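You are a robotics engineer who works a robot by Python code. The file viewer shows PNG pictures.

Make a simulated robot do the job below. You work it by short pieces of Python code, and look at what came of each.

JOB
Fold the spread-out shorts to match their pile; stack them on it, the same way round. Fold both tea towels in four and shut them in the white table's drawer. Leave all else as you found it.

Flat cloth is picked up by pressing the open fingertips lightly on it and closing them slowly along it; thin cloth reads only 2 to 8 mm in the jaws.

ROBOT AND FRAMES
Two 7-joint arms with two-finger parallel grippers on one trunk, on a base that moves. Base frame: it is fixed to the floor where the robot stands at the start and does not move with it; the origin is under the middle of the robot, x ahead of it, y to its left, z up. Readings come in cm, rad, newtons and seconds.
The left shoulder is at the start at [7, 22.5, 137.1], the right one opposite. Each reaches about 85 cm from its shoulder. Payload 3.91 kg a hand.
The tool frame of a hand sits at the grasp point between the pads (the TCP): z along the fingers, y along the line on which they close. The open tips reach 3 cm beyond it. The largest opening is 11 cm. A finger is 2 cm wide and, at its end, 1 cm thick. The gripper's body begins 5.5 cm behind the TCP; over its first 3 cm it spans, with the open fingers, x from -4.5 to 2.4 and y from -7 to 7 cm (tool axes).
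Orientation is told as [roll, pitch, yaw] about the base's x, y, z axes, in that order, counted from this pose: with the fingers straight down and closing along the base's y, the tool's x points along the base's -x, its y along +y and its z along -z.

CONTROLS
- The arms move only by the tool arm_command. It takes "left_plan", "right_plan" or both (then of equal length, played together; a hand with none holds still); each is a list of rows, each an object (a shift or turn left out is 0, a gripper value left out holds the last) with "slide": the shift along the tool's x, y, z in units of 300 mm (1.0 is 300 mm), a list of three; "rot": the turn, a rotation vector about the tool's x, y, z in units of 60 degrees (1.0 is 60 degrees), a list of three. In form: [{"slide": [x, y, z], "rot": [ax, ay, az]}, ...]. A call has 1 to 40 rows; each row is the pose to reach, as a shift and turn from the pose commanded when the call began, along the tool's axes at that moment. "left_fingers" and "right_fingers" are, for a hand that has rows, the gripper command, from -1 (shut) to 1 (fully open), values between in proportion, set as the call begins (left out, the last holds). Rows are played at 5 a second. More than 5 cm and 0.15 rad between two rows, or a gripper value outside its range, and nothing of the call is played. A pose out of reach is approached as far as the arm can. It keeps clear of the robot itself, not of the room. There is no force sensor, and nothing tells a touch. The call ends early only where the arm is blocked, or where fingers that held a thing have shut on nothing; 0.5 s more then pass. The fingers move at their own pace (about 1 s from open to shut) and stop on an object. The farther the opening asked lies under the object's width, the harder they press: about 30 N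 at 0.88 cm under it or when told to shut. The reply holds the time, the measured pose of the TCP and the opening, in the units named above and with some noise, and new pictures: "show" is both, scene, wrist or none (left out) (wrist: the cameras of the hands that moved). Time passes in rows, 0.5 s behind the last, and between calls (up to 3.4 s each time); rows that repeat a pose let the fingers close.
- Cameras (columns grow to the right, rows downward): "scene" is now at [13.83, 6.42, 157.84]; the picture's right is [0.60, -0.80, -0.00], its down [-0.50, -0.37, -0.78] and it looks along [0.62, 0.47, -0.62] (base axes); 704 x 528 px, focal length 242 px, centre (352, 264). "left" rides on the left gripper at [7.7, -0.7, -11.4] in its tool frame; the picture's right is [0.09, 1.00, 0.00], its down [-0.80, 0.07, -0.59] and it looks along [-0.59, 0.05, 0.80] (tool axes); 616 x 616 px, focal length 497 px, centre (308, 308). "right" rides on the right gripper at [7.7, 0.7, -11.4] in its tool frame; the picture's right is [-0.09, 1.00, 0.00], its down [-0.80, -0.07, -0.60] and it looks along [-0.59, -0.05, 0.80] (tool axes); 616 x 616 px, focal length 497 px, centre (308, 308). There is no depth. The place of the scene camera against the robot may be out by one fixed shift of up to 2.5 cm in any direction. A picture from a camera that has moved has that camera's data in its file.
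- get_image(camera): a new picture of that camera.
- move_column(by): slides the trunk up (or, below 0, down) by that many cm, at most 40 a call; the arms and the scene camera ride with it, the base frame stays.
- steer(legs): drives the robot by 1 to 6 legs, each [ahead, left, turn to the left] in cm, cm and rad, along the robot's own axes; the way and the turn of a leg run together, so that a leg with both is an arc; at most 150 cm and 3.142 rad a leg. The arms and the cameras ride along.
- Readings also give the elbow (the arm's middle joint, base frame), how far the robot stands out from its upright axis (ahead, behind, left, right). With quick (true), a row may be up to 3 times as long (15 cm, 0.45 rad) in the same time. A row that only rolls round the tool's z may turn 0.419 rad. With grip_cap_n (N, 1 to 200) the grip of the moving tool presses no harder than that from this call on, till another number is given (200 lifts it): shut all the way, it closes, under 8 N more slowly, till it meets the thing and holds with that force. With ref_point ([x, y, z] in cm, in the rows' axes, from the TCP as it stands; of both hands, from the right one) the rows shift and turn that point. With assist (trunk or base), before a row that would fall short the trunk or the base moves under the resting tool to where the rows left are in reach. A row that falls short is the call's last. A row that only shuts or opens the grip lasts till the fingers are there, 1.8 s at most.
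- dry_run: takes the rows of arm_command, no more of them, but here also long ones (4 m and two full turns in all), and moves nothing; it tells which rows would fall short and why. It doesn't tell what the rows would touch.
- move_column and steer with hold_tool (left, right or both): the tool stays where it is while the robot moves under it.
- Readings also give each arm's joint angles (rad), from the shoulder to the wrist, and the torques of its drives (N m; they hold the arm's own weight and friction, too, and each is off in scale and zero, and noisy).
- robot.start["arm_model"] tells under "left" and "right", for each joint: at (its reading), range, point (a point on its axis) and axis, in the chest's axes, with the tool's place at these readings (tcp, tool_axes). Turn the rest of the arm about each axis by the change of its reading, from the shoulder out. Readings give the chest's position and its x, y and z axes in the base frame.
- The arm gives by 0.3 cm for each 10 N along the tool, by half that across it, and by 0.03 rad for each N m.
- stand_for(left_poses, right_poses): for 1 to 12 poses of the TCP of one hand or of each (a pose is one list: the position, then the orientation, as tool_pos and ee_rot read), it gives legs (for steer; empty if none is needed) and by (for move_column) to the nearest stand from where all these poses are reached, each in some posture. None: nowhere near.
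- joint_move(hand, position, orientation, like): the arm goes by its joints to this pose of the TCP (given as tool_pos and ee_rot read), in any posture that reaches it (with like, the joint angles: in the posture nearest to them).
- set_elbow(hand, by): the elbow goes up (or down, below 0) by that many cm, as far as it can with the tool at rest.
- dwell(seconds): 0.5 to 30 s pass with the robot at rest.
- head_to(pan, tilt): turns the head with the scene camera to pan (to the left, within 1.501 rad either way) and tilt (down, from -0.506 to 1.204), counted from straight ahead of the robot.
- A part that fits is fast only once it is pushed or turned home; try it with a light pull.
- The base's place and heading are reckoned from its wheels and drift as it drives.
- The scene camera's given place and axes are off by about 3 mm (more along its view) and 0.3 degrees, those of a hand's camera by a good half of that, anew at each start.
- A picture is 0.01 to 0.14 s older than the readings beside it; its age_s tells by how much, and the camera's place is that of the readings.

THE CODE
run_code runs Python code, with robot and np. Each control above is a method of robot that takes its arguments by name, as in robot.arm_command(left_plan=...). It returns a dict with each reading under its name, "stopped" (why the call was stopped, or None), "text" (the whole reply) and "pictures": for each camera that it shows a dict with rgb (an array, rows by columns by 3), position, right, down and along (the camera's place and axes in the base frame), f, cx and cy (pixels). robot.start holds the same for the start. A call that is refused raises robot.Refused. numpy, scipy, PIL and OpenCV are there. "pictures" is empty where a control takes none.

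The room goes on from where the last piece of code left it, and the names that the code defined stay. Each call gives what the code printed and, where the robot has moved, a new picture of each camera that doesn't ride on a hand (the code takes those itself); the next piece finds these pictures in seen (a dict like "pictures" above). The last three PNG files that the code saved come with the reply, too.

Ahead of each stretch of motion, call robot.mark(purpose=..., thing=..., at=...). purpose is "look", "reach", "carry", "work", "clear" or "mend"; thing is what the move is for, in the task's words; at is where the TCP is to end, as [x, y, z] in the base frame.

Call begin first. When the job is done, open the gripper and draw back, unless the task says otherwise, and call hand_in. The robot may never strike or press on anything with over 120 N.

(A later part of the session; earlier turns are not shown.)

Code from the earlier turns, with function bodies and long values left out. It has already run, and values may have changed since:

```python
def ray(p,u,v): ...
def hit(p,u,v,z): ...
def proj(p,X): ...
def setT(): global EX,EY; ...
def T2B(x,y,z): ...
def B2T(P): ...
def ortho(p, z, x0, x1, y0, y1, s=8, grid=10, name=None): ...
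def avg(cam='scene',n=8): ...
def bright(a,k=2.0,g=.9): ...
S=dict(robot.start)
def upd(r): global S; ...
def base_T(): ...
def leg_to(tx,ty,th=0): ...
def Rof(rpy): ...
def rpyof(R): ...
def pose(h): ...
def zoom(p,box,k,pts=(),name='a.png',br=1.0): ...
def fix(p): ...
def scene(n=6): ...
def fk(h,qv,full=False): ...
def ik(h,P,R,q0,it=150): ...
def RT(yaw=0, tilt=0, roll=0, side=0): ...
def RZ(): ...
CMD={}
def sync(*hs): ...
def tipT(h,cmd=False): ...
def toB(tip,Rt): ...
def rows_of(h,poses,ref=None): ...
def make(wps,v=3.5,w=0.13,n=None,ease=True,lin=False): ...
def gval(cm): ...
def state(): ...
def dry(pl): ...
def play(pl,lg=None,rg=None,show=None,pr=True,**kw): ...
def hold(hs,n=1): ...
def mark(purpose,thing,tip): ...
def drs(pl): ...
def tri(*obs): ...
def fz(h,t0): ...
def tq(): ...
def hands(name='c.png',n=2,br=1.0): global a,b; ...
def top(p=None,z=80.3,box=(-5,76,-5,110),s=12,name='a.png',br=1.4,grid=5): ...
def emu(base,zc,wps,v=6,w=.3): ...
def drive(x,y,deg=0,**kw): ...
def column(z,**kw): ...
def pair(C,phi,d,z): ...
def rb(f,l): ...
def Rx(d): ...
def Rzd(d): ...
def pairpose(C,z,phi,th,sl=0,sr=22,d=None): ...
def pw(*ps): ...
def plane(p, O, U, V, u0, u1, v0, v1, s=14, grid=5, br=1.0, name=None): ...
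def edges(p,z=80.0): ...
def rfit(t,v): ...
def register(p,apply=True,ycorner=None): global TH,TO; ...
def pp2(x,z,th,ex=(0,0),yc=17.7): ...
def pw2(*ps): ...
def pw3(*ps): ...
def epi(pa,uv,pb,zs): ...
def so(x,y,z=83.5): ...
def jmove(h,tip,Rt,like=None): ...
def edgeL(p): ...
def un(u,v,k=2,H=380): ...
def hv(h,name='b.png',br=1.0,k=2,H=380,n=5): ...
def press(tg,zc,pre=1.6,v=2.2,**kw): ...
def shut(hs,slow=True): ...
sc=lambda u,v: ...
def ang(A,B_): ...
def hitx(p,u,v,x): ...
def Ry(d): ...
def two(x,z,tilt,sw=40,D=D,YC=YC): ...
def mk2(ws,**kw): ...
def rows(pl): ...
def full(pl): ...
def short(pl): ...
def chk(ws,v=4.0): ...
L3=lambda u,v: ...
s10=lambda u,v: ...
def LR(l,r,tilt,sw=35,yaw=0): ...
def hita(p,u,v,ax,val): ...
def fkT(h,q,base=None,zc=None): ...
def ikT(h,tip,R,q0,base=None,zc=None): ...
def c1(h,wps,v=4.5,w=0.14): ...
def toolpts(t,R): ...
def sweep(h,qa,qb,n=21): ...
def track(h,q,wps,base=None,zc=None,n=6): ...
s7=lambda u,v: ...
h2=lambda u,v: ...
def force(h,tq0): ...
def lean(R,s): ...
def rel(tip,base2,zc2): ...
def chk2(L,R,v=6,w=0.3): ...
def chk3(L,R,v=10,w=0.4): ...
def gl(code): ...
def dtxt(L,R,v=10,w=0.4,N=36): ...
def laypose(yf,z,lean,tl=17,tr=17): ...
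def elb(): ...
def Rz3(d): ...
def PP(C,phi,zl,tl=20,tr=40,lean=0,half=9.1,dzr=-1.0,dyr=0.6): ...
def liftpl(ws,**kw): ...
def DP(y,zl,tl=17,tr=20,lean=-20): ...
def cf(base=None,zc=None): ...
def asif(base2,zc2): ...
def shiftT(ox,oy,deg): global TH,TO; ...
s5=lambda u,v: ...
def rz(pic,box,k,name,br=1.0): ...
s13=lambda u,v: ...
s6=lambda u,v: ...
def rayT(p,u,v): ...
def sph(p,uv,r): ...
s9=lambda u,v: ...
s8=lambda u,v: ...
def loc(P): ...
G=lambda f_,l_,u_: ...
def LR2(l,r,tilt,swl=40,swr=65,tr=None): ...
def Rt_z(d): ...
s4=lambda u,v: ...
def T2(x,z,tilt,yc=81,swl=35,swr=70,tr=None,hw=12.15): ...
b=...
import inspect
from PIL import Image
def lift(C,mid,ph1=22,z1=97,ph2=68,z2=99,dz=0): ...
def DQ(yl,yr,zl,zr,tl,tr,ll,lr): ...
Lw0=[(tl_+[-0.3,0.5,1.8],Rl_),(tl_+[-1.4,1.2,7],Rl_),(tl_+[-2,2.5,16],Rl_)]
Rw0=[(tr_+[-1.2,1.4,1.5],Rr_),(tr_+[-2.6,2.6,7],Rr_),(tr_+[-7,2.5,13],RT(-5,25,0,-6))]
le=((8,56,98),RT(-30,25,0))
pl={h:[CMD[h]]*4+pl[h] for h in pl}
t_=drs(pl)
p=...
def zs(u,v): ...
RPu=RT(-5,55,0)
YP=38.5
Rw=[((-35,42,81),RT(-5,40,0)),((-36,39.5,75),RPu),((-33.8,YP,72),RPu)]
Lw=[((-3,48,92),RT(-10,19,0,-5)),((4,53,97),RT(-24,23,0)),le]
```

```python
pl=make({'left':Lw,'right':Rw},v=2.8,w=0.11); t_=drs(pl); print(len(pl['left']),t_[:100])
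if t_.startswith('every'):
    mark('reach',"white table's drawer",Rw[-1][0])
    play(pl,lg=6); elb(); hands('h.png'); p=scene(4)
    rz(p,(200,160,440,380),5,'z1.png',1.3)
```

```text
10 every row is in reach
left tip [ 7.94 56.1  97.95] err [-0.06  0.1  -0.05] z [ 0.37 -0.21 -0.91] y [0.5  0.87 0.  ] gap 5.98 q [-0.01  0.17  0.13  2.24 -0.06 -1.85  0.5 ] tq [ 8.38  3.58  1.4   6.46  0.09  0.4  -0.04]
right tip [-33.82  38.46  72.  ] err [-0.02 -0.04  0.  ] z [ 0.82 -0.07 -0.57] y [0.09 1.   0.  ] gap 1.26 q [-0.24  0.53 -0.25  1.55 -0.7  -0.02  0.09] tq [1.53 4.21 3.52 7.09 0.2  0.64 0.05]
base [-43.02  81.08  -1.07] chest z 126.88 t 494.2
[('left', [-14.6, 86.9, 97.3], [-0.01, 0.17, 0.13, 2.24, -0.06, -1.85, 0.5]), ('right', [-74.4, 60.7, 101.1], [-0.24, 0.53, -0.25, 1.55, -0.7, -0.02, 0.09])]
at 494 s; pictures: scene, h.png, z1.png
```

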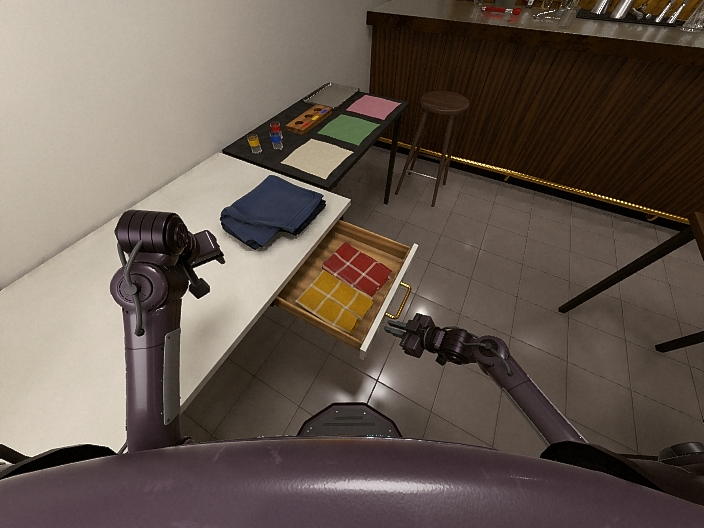

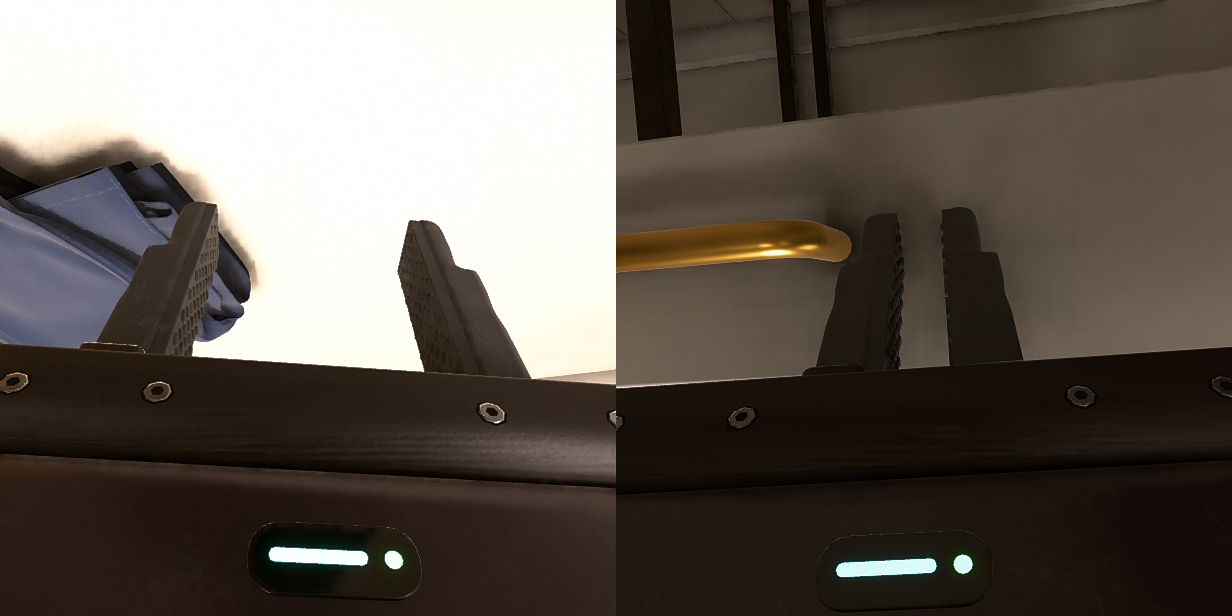

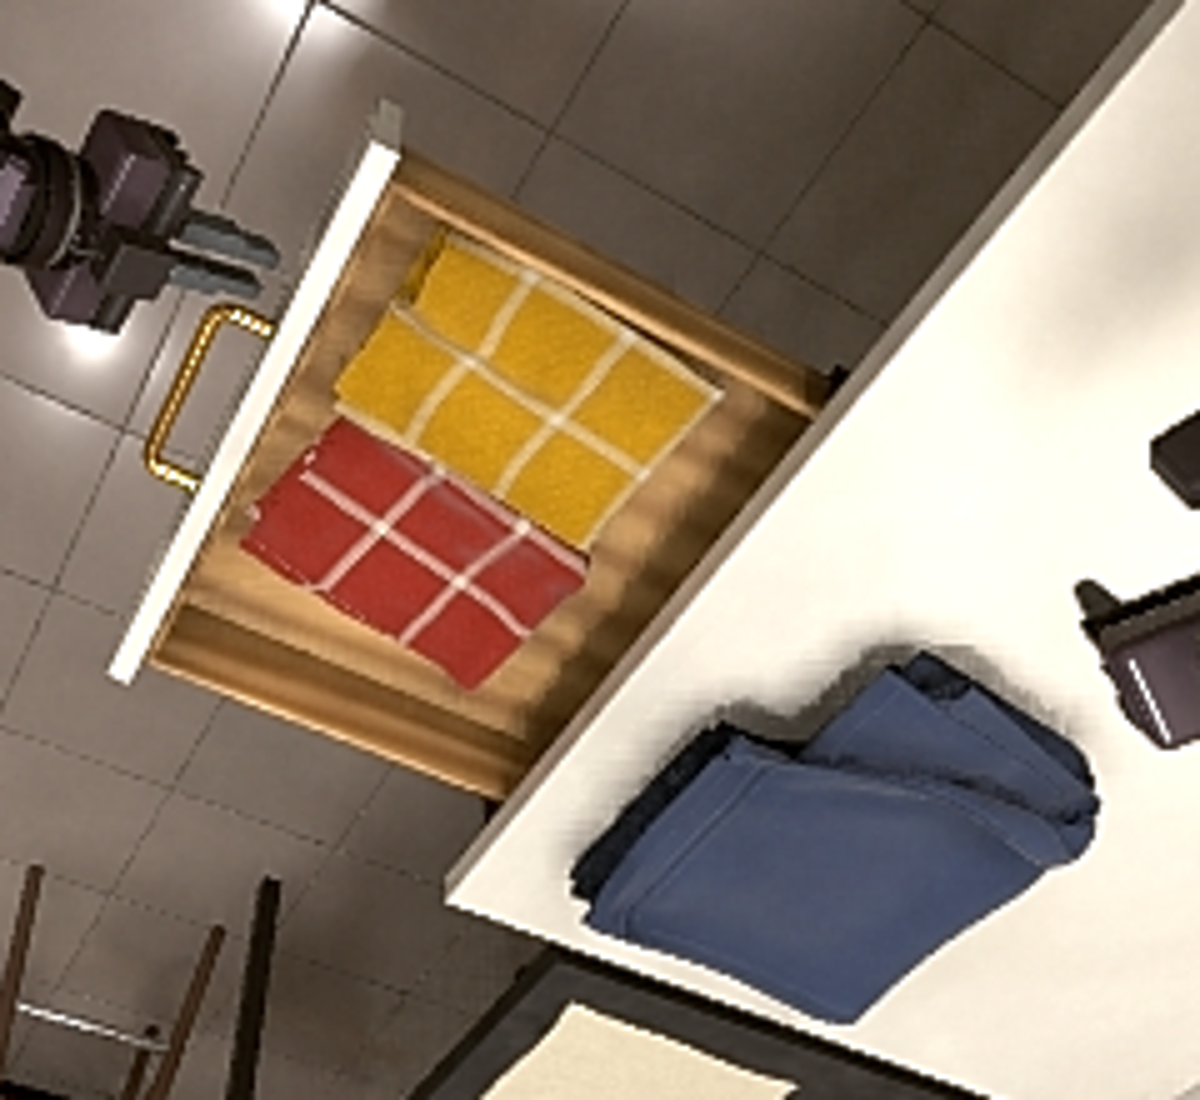

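```python
xs=[-33.0,-32.2,-31.4,-30.4,-29.1,-27.5]+list(np.arange(-25.7,-4,1.8))+[-2.7,-1.6,-0.8,-0.3]
pl={'right':[toB(np.array([x,YP,72.]),RPu) for x in xs]}
t_=drs(pl); print(len(xs),np.round(xs,1),t_[:100])
T0=np.array(S['right_joint torques'])
if t_.startswith('every'):
    mark('work',"white table's drawer",(1.3,YP,72))
    play(pl); elb(); hands('h.png'); p=scene(4)
    rz(p,(240,180,400,340),7,'z1.png',1.3)
```

```text
23 [-33.  -32.2 -31.4 -30.4 -29.1 -27.5 -25.7 -23.9 -22.1 -20.3 -18.5 -16.7 -14.9 -13.1 -11.3  -9.5  -7.7  -5.9  -4.1  -2.7  -1.6  -0.8  -0.3] every row is in reach
left tip [ 7.91 56.13 97.99] err [-0.09  0.13 -0.01] z [ 0.37 -0.21 -0.9 ] y [0.5  0.87 0.  ] gap 5.98 q [-0.01  0.17  0.13  2.24 -0.06 -1.85  0.5 ] tq [ 7.6   2.71  1.6   6.22  0.18  0.55 -0.05]
right tip [-0.68 38.5  71.96] err [-0.38  0.   -0.04] z [ 0.82 -0.07 -0.58] y [0.09 1.   0.  ] gap 1.28 q [ 0.49 -0.15 -0.64  0.66 -0.39 -0.15  0.  ] tq [ 9.06 -7.78  1.15  8.57  0.47  1.28  0.12]
base [-43.02  81.08  -1.07] chest z 126.92 t 499.2
[('left', [-14.6, 87.0, 97.4], [-0.01, 0.17, 0.13, 2.24, -0.06, -1.85, 0.5]), ('right', [-47.1, 53.4, 101.6], [0.49, -0.15, -0.64, 0.66, -0.39, -0.15, 0.0])]
at 499 s; pictures: scene, h.png, z1.png
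```

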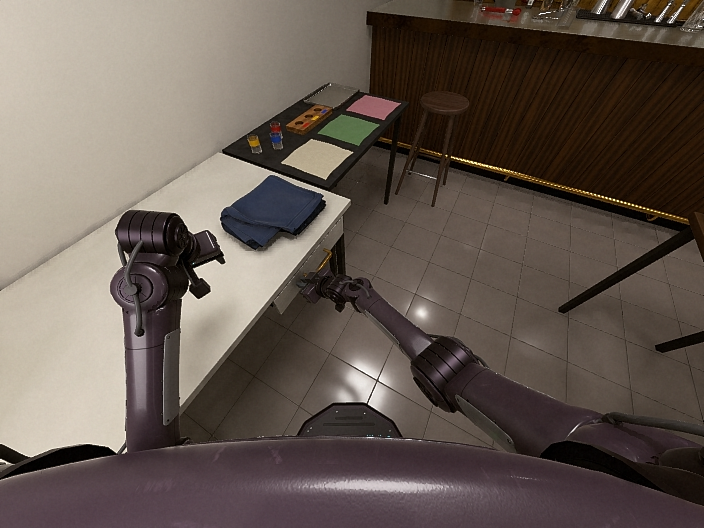

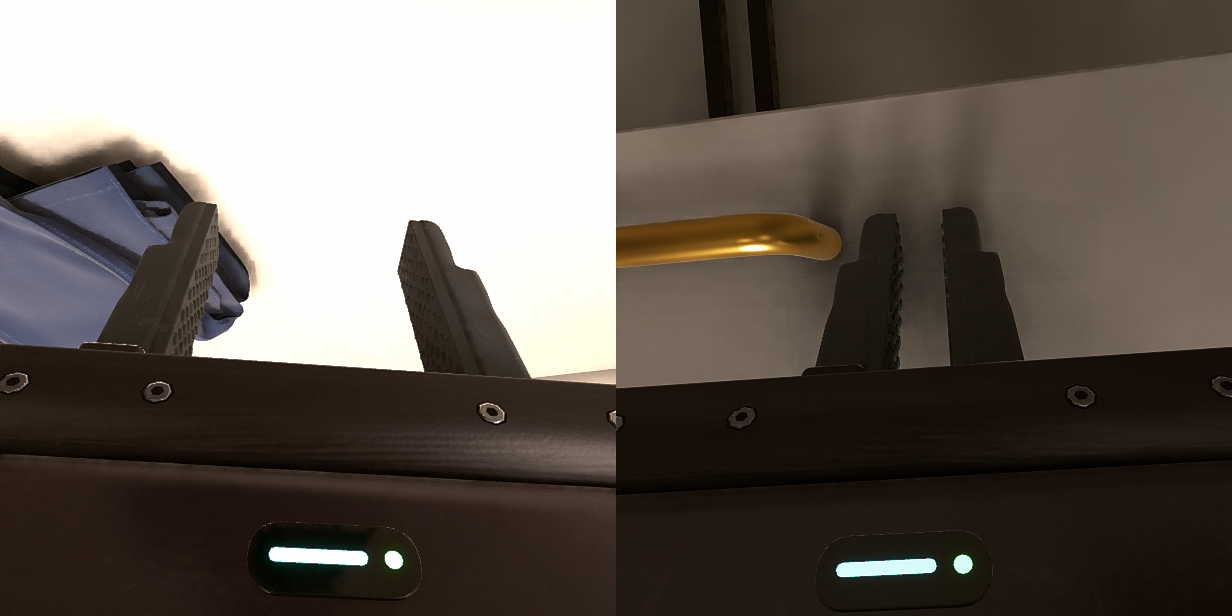

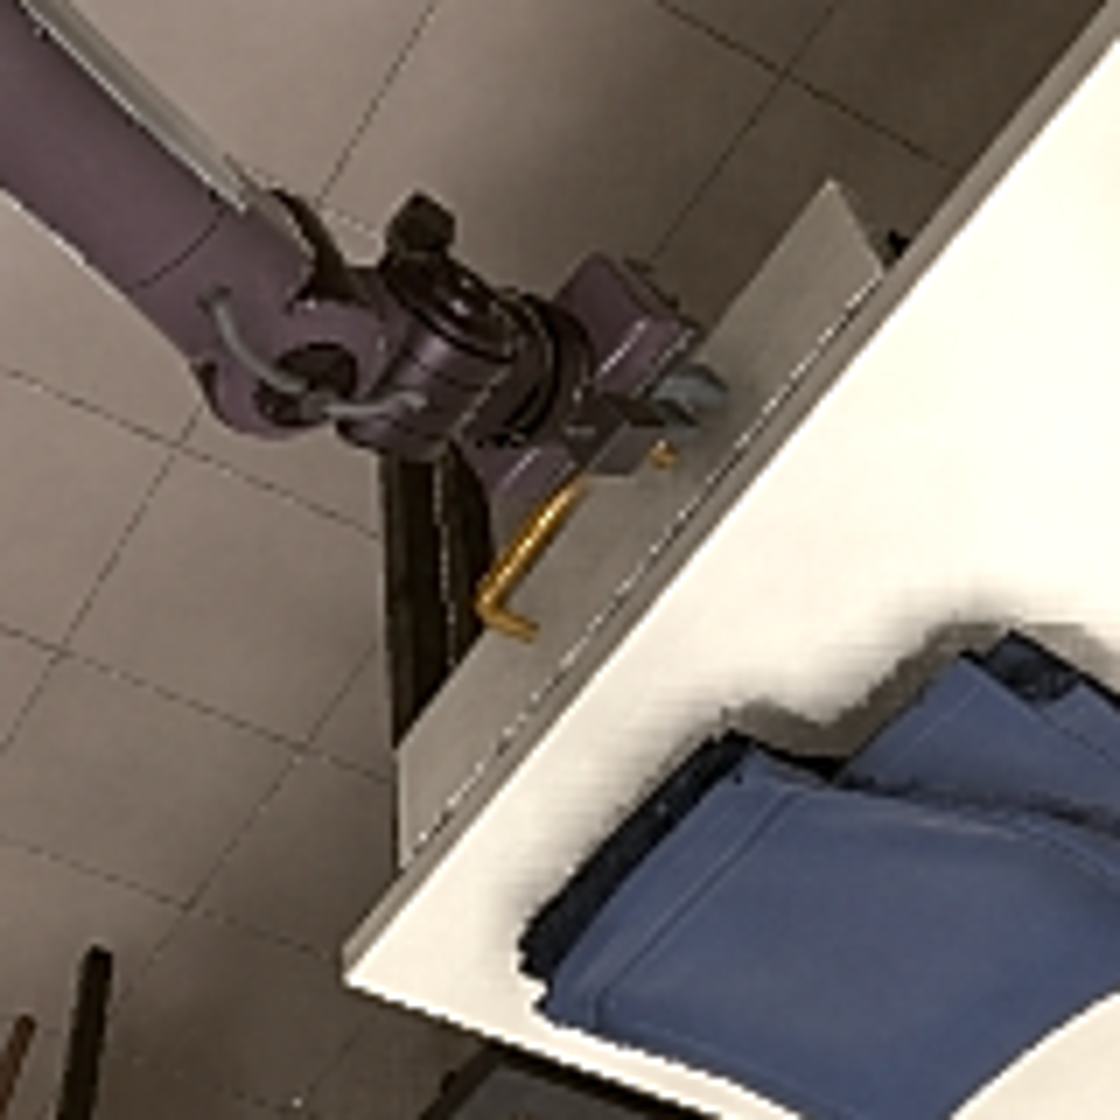

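```python
pl={'right':[toB(np.array([x,YP,72.]),RPu) for x in (0.3,0.8,1.2,1.5)]}
t_=drs(pl); print(t_[:200])
if t_.startswith('every'):
    play(pl); hands('h.png')
```

```text
every row is in reach
left tip [ 7.68 56.13 98.08] err [-0.32  0.13  0.08] z [ 0.37 -0.21 -0.9 ] y [0.5  0.87 0.  ] gap 5.98 q [-0.01  0.17  0.13  2.23 -0.06 -1.84  0.5 ] tq [ 8.25  3.97  1.34  6.22  0.14  0.54 -0.03]
right tip [ 0.55 38.49 71.96] err [-0.95 -0.01 -0.04] z [ 0.82 -0.06 -0.58] y [0.08 1.   0.  ] gap 1.32 q [ 0.61 -0.15 -0.9   0.54 -0.33 -0.02  0.26] tq [ 11.05 -10.15   2.48   8.85   1.68   1.35   0.13]
base [-43.05  81.09  -1.07] chest z 126.92 t 500.7
at 501 s; pictures: scene, h.png
```

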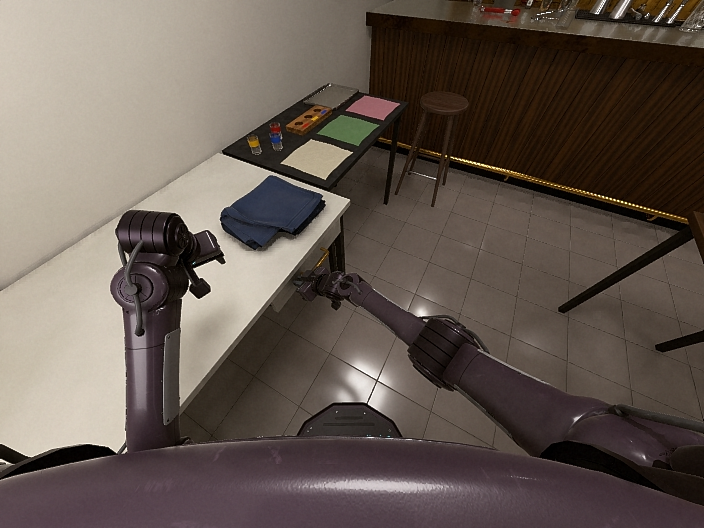

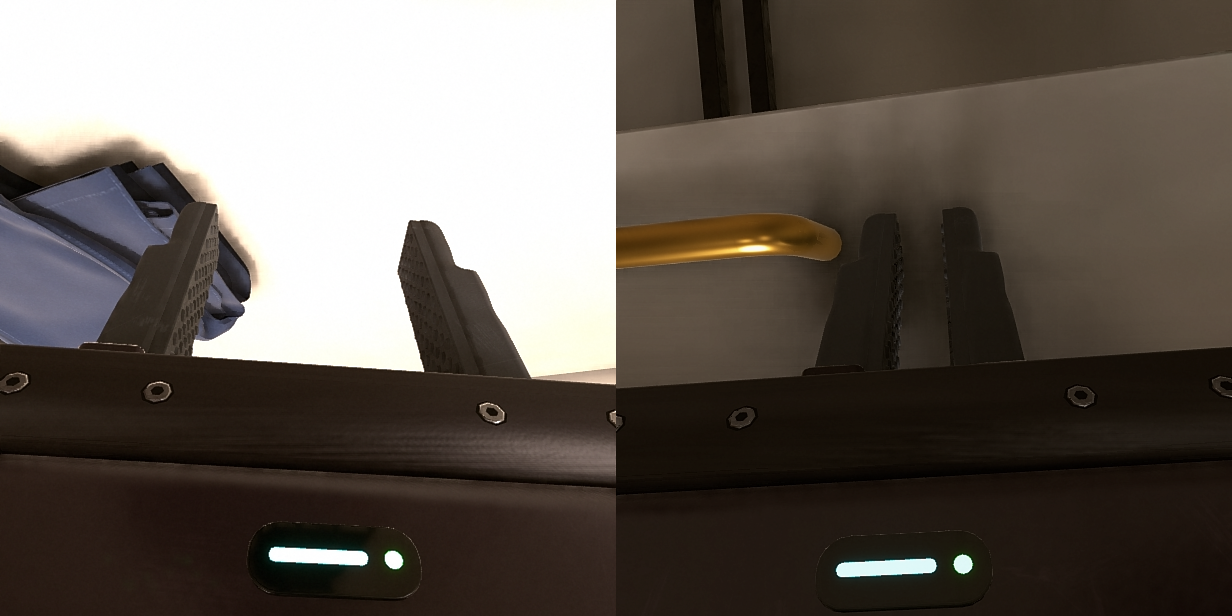

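```python
b0=dict(b); b0['position']=(np.array(b['position'])+np.array(T2B(-33.82,38.46,72.0))-np.array(T2B(0.55,38.49,71.96))).tolist()
for (u0,v0),(u1,v1) in [((0,143),(0,132)),((615,66),(615,53))]:
    X0=hita(b0,u0,v0,0,-31.7); X1=hita(b,u1,v1,2,X0[2]); print(X0,X1)
X0=hita(b0,236,244,0,-31.7); print('post',X0,hita(b,226,243,1,X0[1]))
print(tipT('right')[0], tipT('right')[0][0]+0.57)
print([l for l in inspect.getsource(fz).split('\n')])
```

```text
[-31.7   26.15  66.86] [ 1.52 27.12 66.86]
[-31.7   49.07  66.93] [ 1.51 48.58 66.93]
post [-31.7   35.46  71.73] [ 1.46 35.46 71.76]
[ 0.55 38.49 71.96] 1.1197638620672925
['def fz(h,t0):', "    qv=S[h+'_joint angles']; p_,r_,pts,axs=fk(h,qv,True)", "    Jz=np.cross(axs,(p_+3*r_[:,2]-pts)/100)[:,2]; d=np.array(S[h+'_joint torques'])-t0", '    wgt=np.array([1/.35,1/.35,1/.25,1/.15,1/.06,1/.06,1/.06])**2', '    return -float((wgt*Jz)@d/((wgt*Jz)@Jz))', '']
at 501 s; pictures: none, as the robot has not moved
```

```python
Rw1=[((-7,39,74),RPu)]; Rw2=[((-16,40,81),RT(-10,50,0)),((-24,41,92),RT(-20,42,0))]
pa=make({'right':Rw1},v=2.5,w=0.1,ease=False); t_=drs(make({'right':Rw1+Rw2},v=3,w=0.1)); print(t_[:200])
if t_.startswith('every'):
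    mark('clear',"white table's drawer",Rw2[-1][0])
    play(pa,pr=False)
    pb=make({'right':Rw2},v=3.2,w=0.1); pb['left']=[CMD['left']]*len(pb['right'])
    play(pb,rg=11,lg=11); hands('h.png'); p=scene(4)
    rz(p,(200,160,400,340),6,'z1.png',1.3)
```

```text
every row is in reach
left tip [ 7.94 56.07 97.96] err [-0.06  0.07 -0.04] z [ 0.37 -0.22 -0.91] y [ 0.5   0.87 -0.  ] gap 11.0 q [-0.01  0.16  0.14  2.24 -0.06 -1.84  0.49] tq [ 7.79  3.39  1.43  6.44  0.15  0.47 -0.09]
right tip [-24.02  40.95  92.04] err [-0.02 -0.05  0.04] z [ 0.63 -0.23 -0.74] y [0.34 0.94 0.  ] gap 11.0 q [ 0.13  0.58 -0.52  2.18 -0.93 -0.9   1.1 ] tq [4.34 1.7  4.38 6.45 0.82 0.32 0.08]
base [-43.02  81.08  -1.07] chest z 126.92 t 504.6
at 505 s; pictures: scene, h.png, z1.png
```

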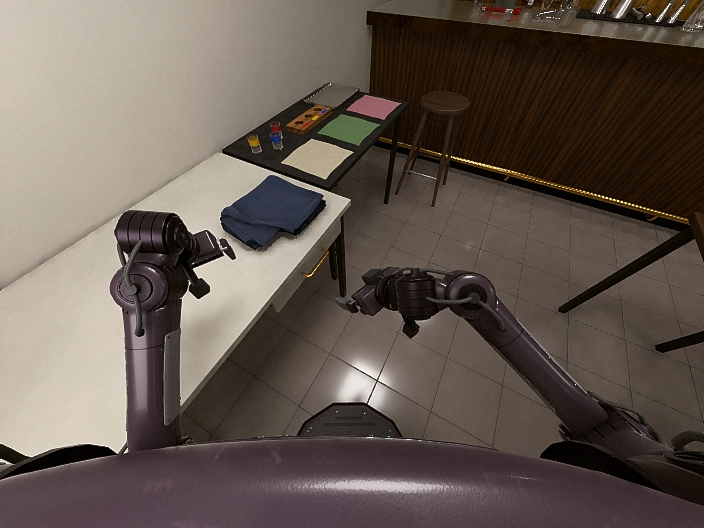

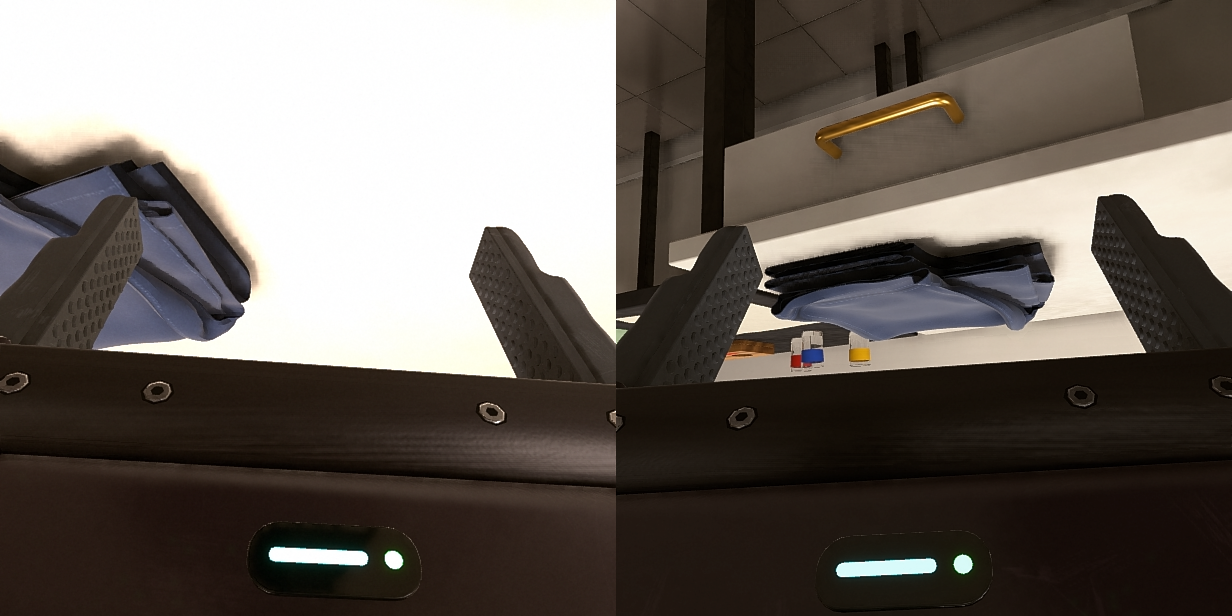

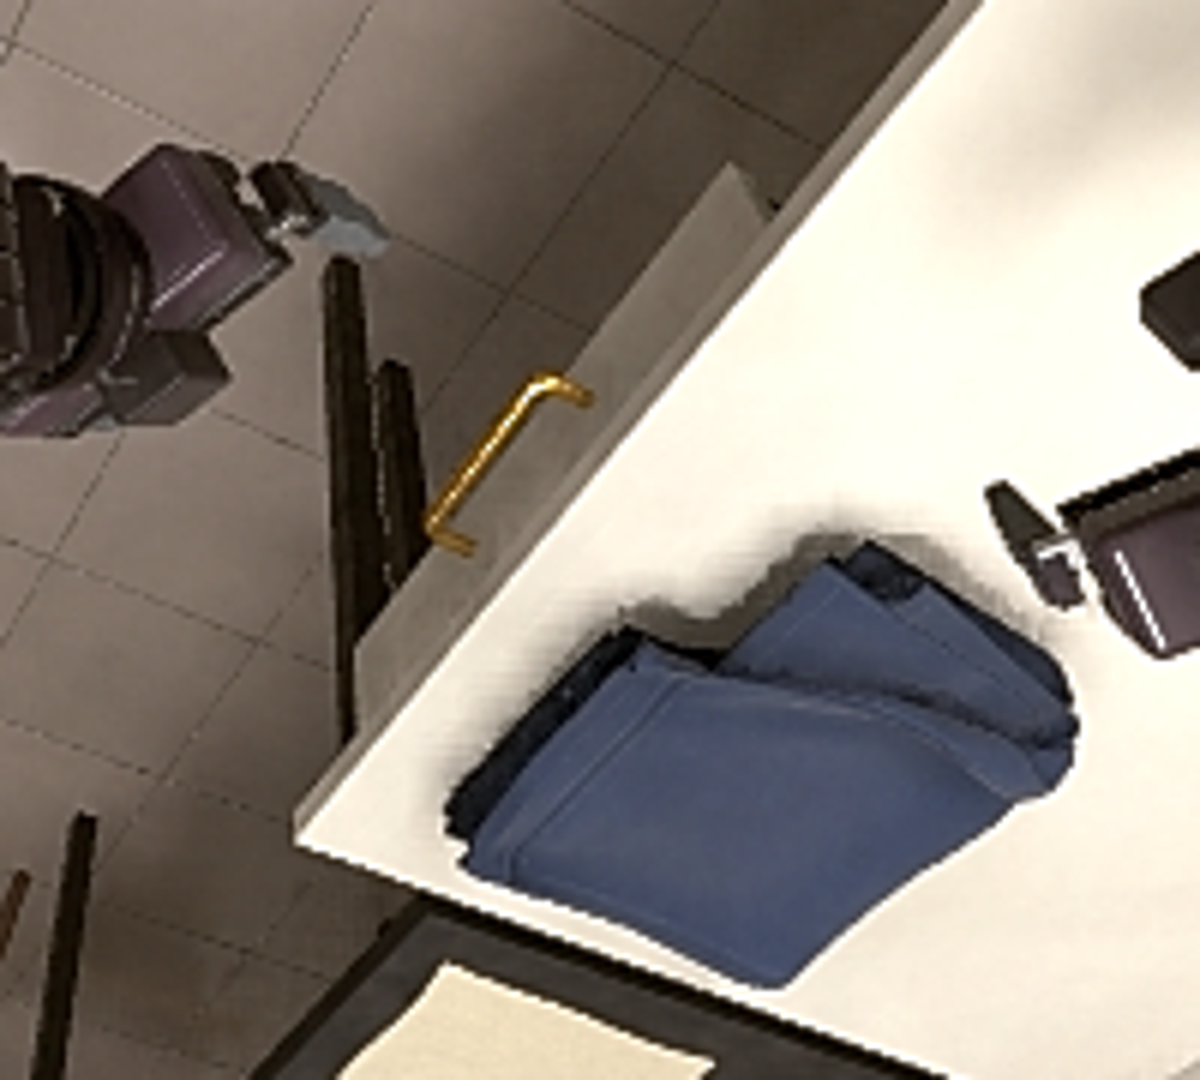

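```python
print('panel bottom corners',hita(b,513,14,2,66.9),hita(b,108,148,2,66.9),'table edge',hita(b,53,265,2,80),hita(b,615,135,2,80))
rz(b,(90,200,480,380),3,'z2.png',1.6)
Image.fromarray(np.asarray(robot.start['pictures']['scene']['rgb']).astype(np.uint8)).resize((1408,1056),Image.LANCZOS).save('s0.png')
Image.fromarray(p['rgb'].astype(np.uint8)).resize((1408,1056),Image.LANCZOS).save('s.png')
```

```text
panel bottom corners [ 1.28 49.91 66.9 ] [ 1.03  6.71 66.9 ] table edge [-0.2   0.21 80.  ] [-0.18 54.88 80.  ]
at 505 s; pictures: z2.png, s0.png, s.png
```

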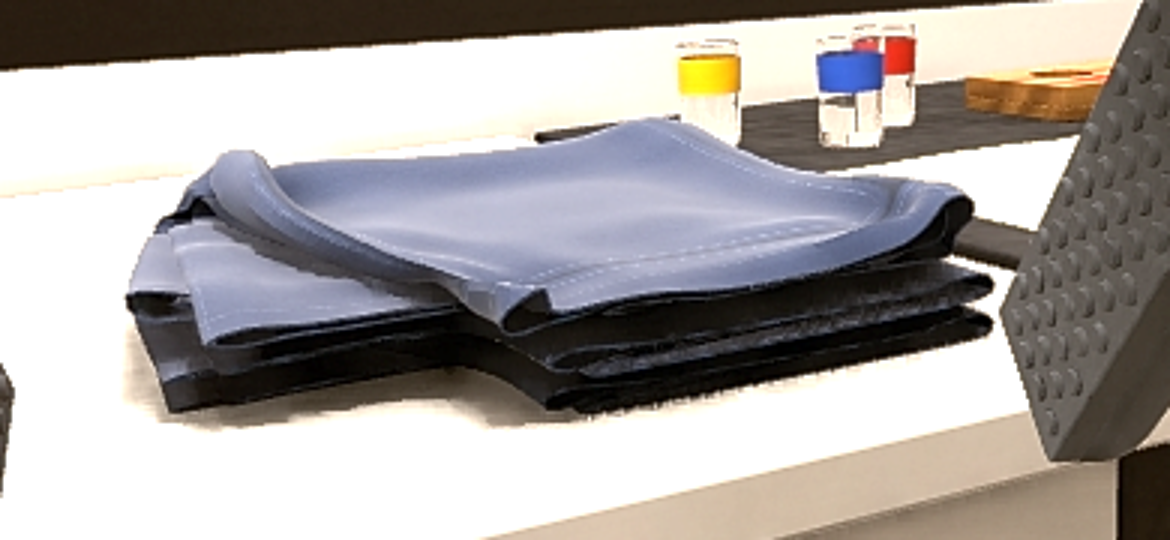

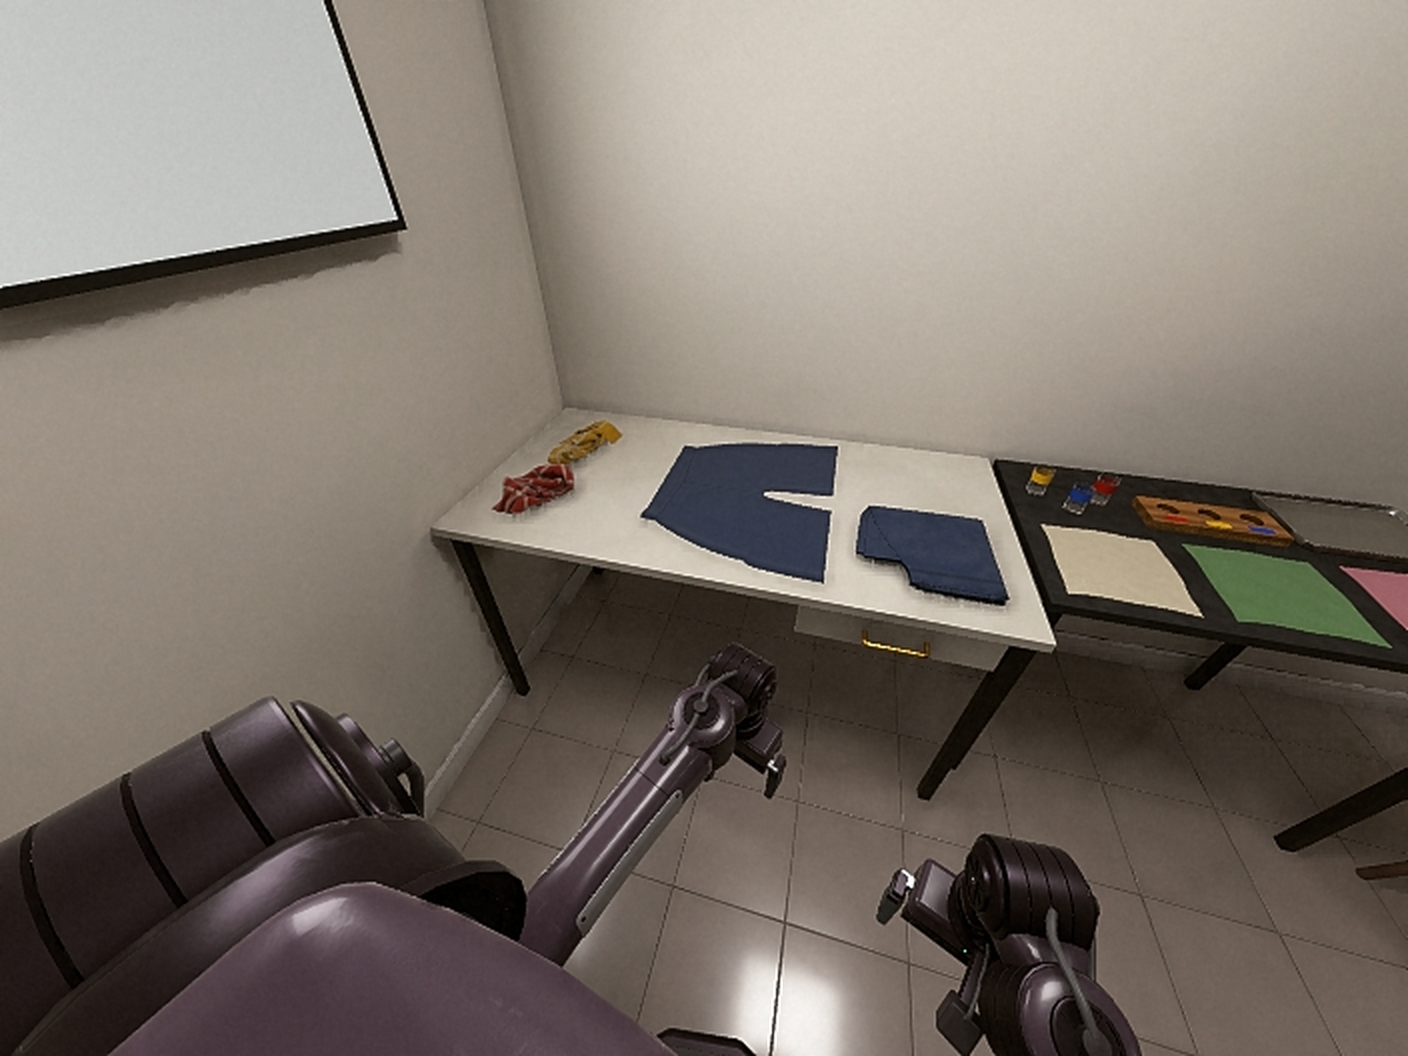

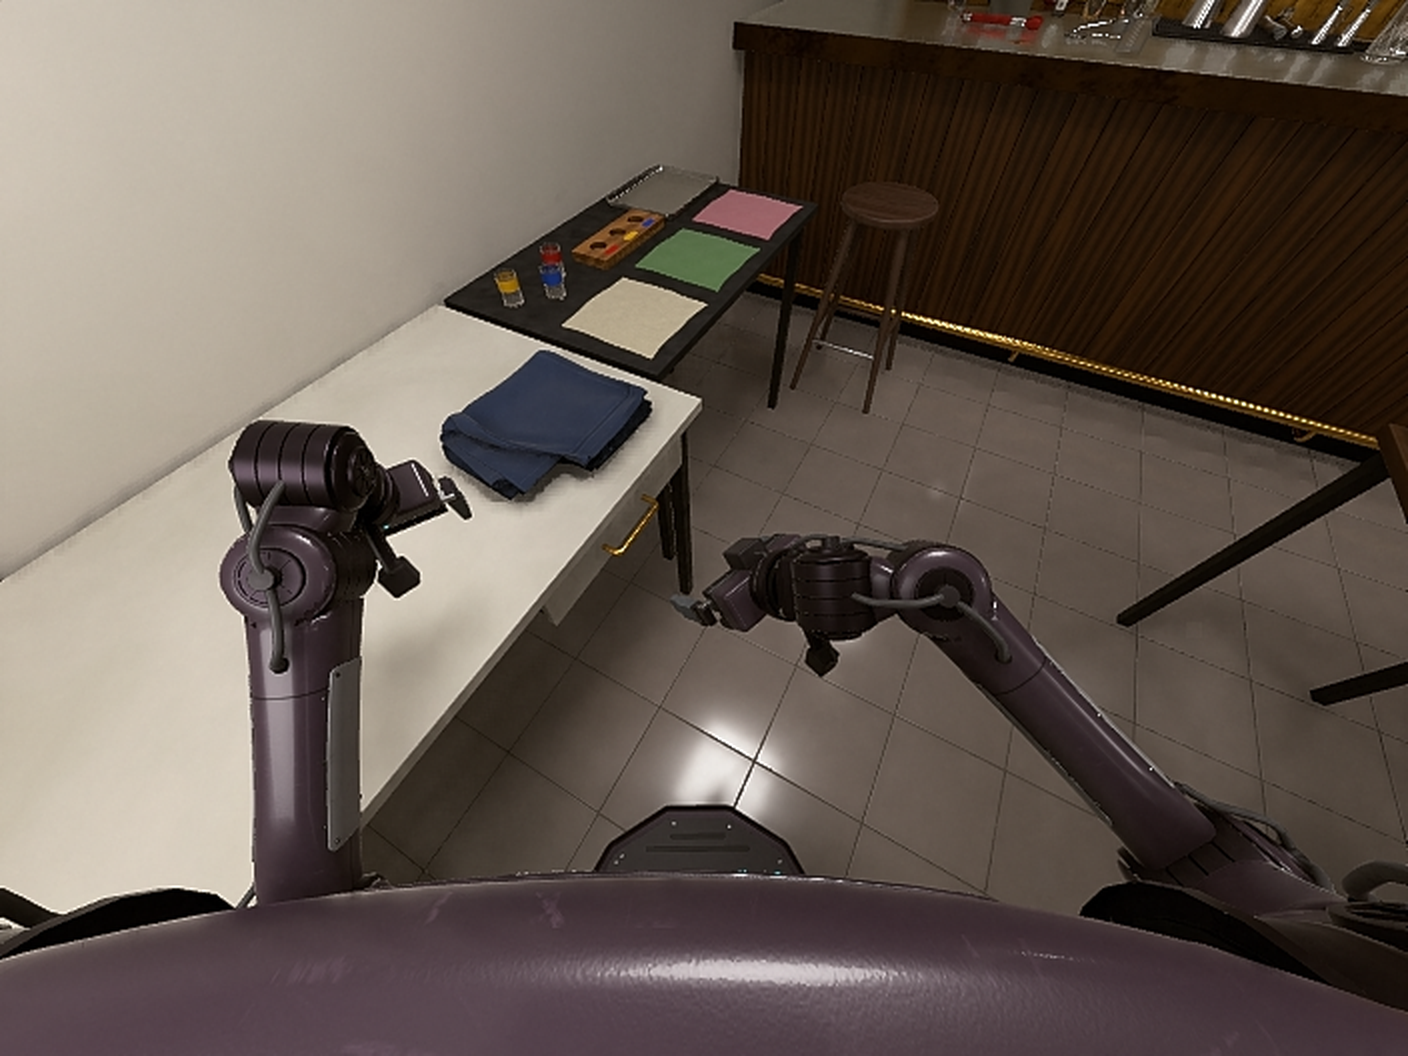

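Request:
hand_in()

```text
Handed in.
```

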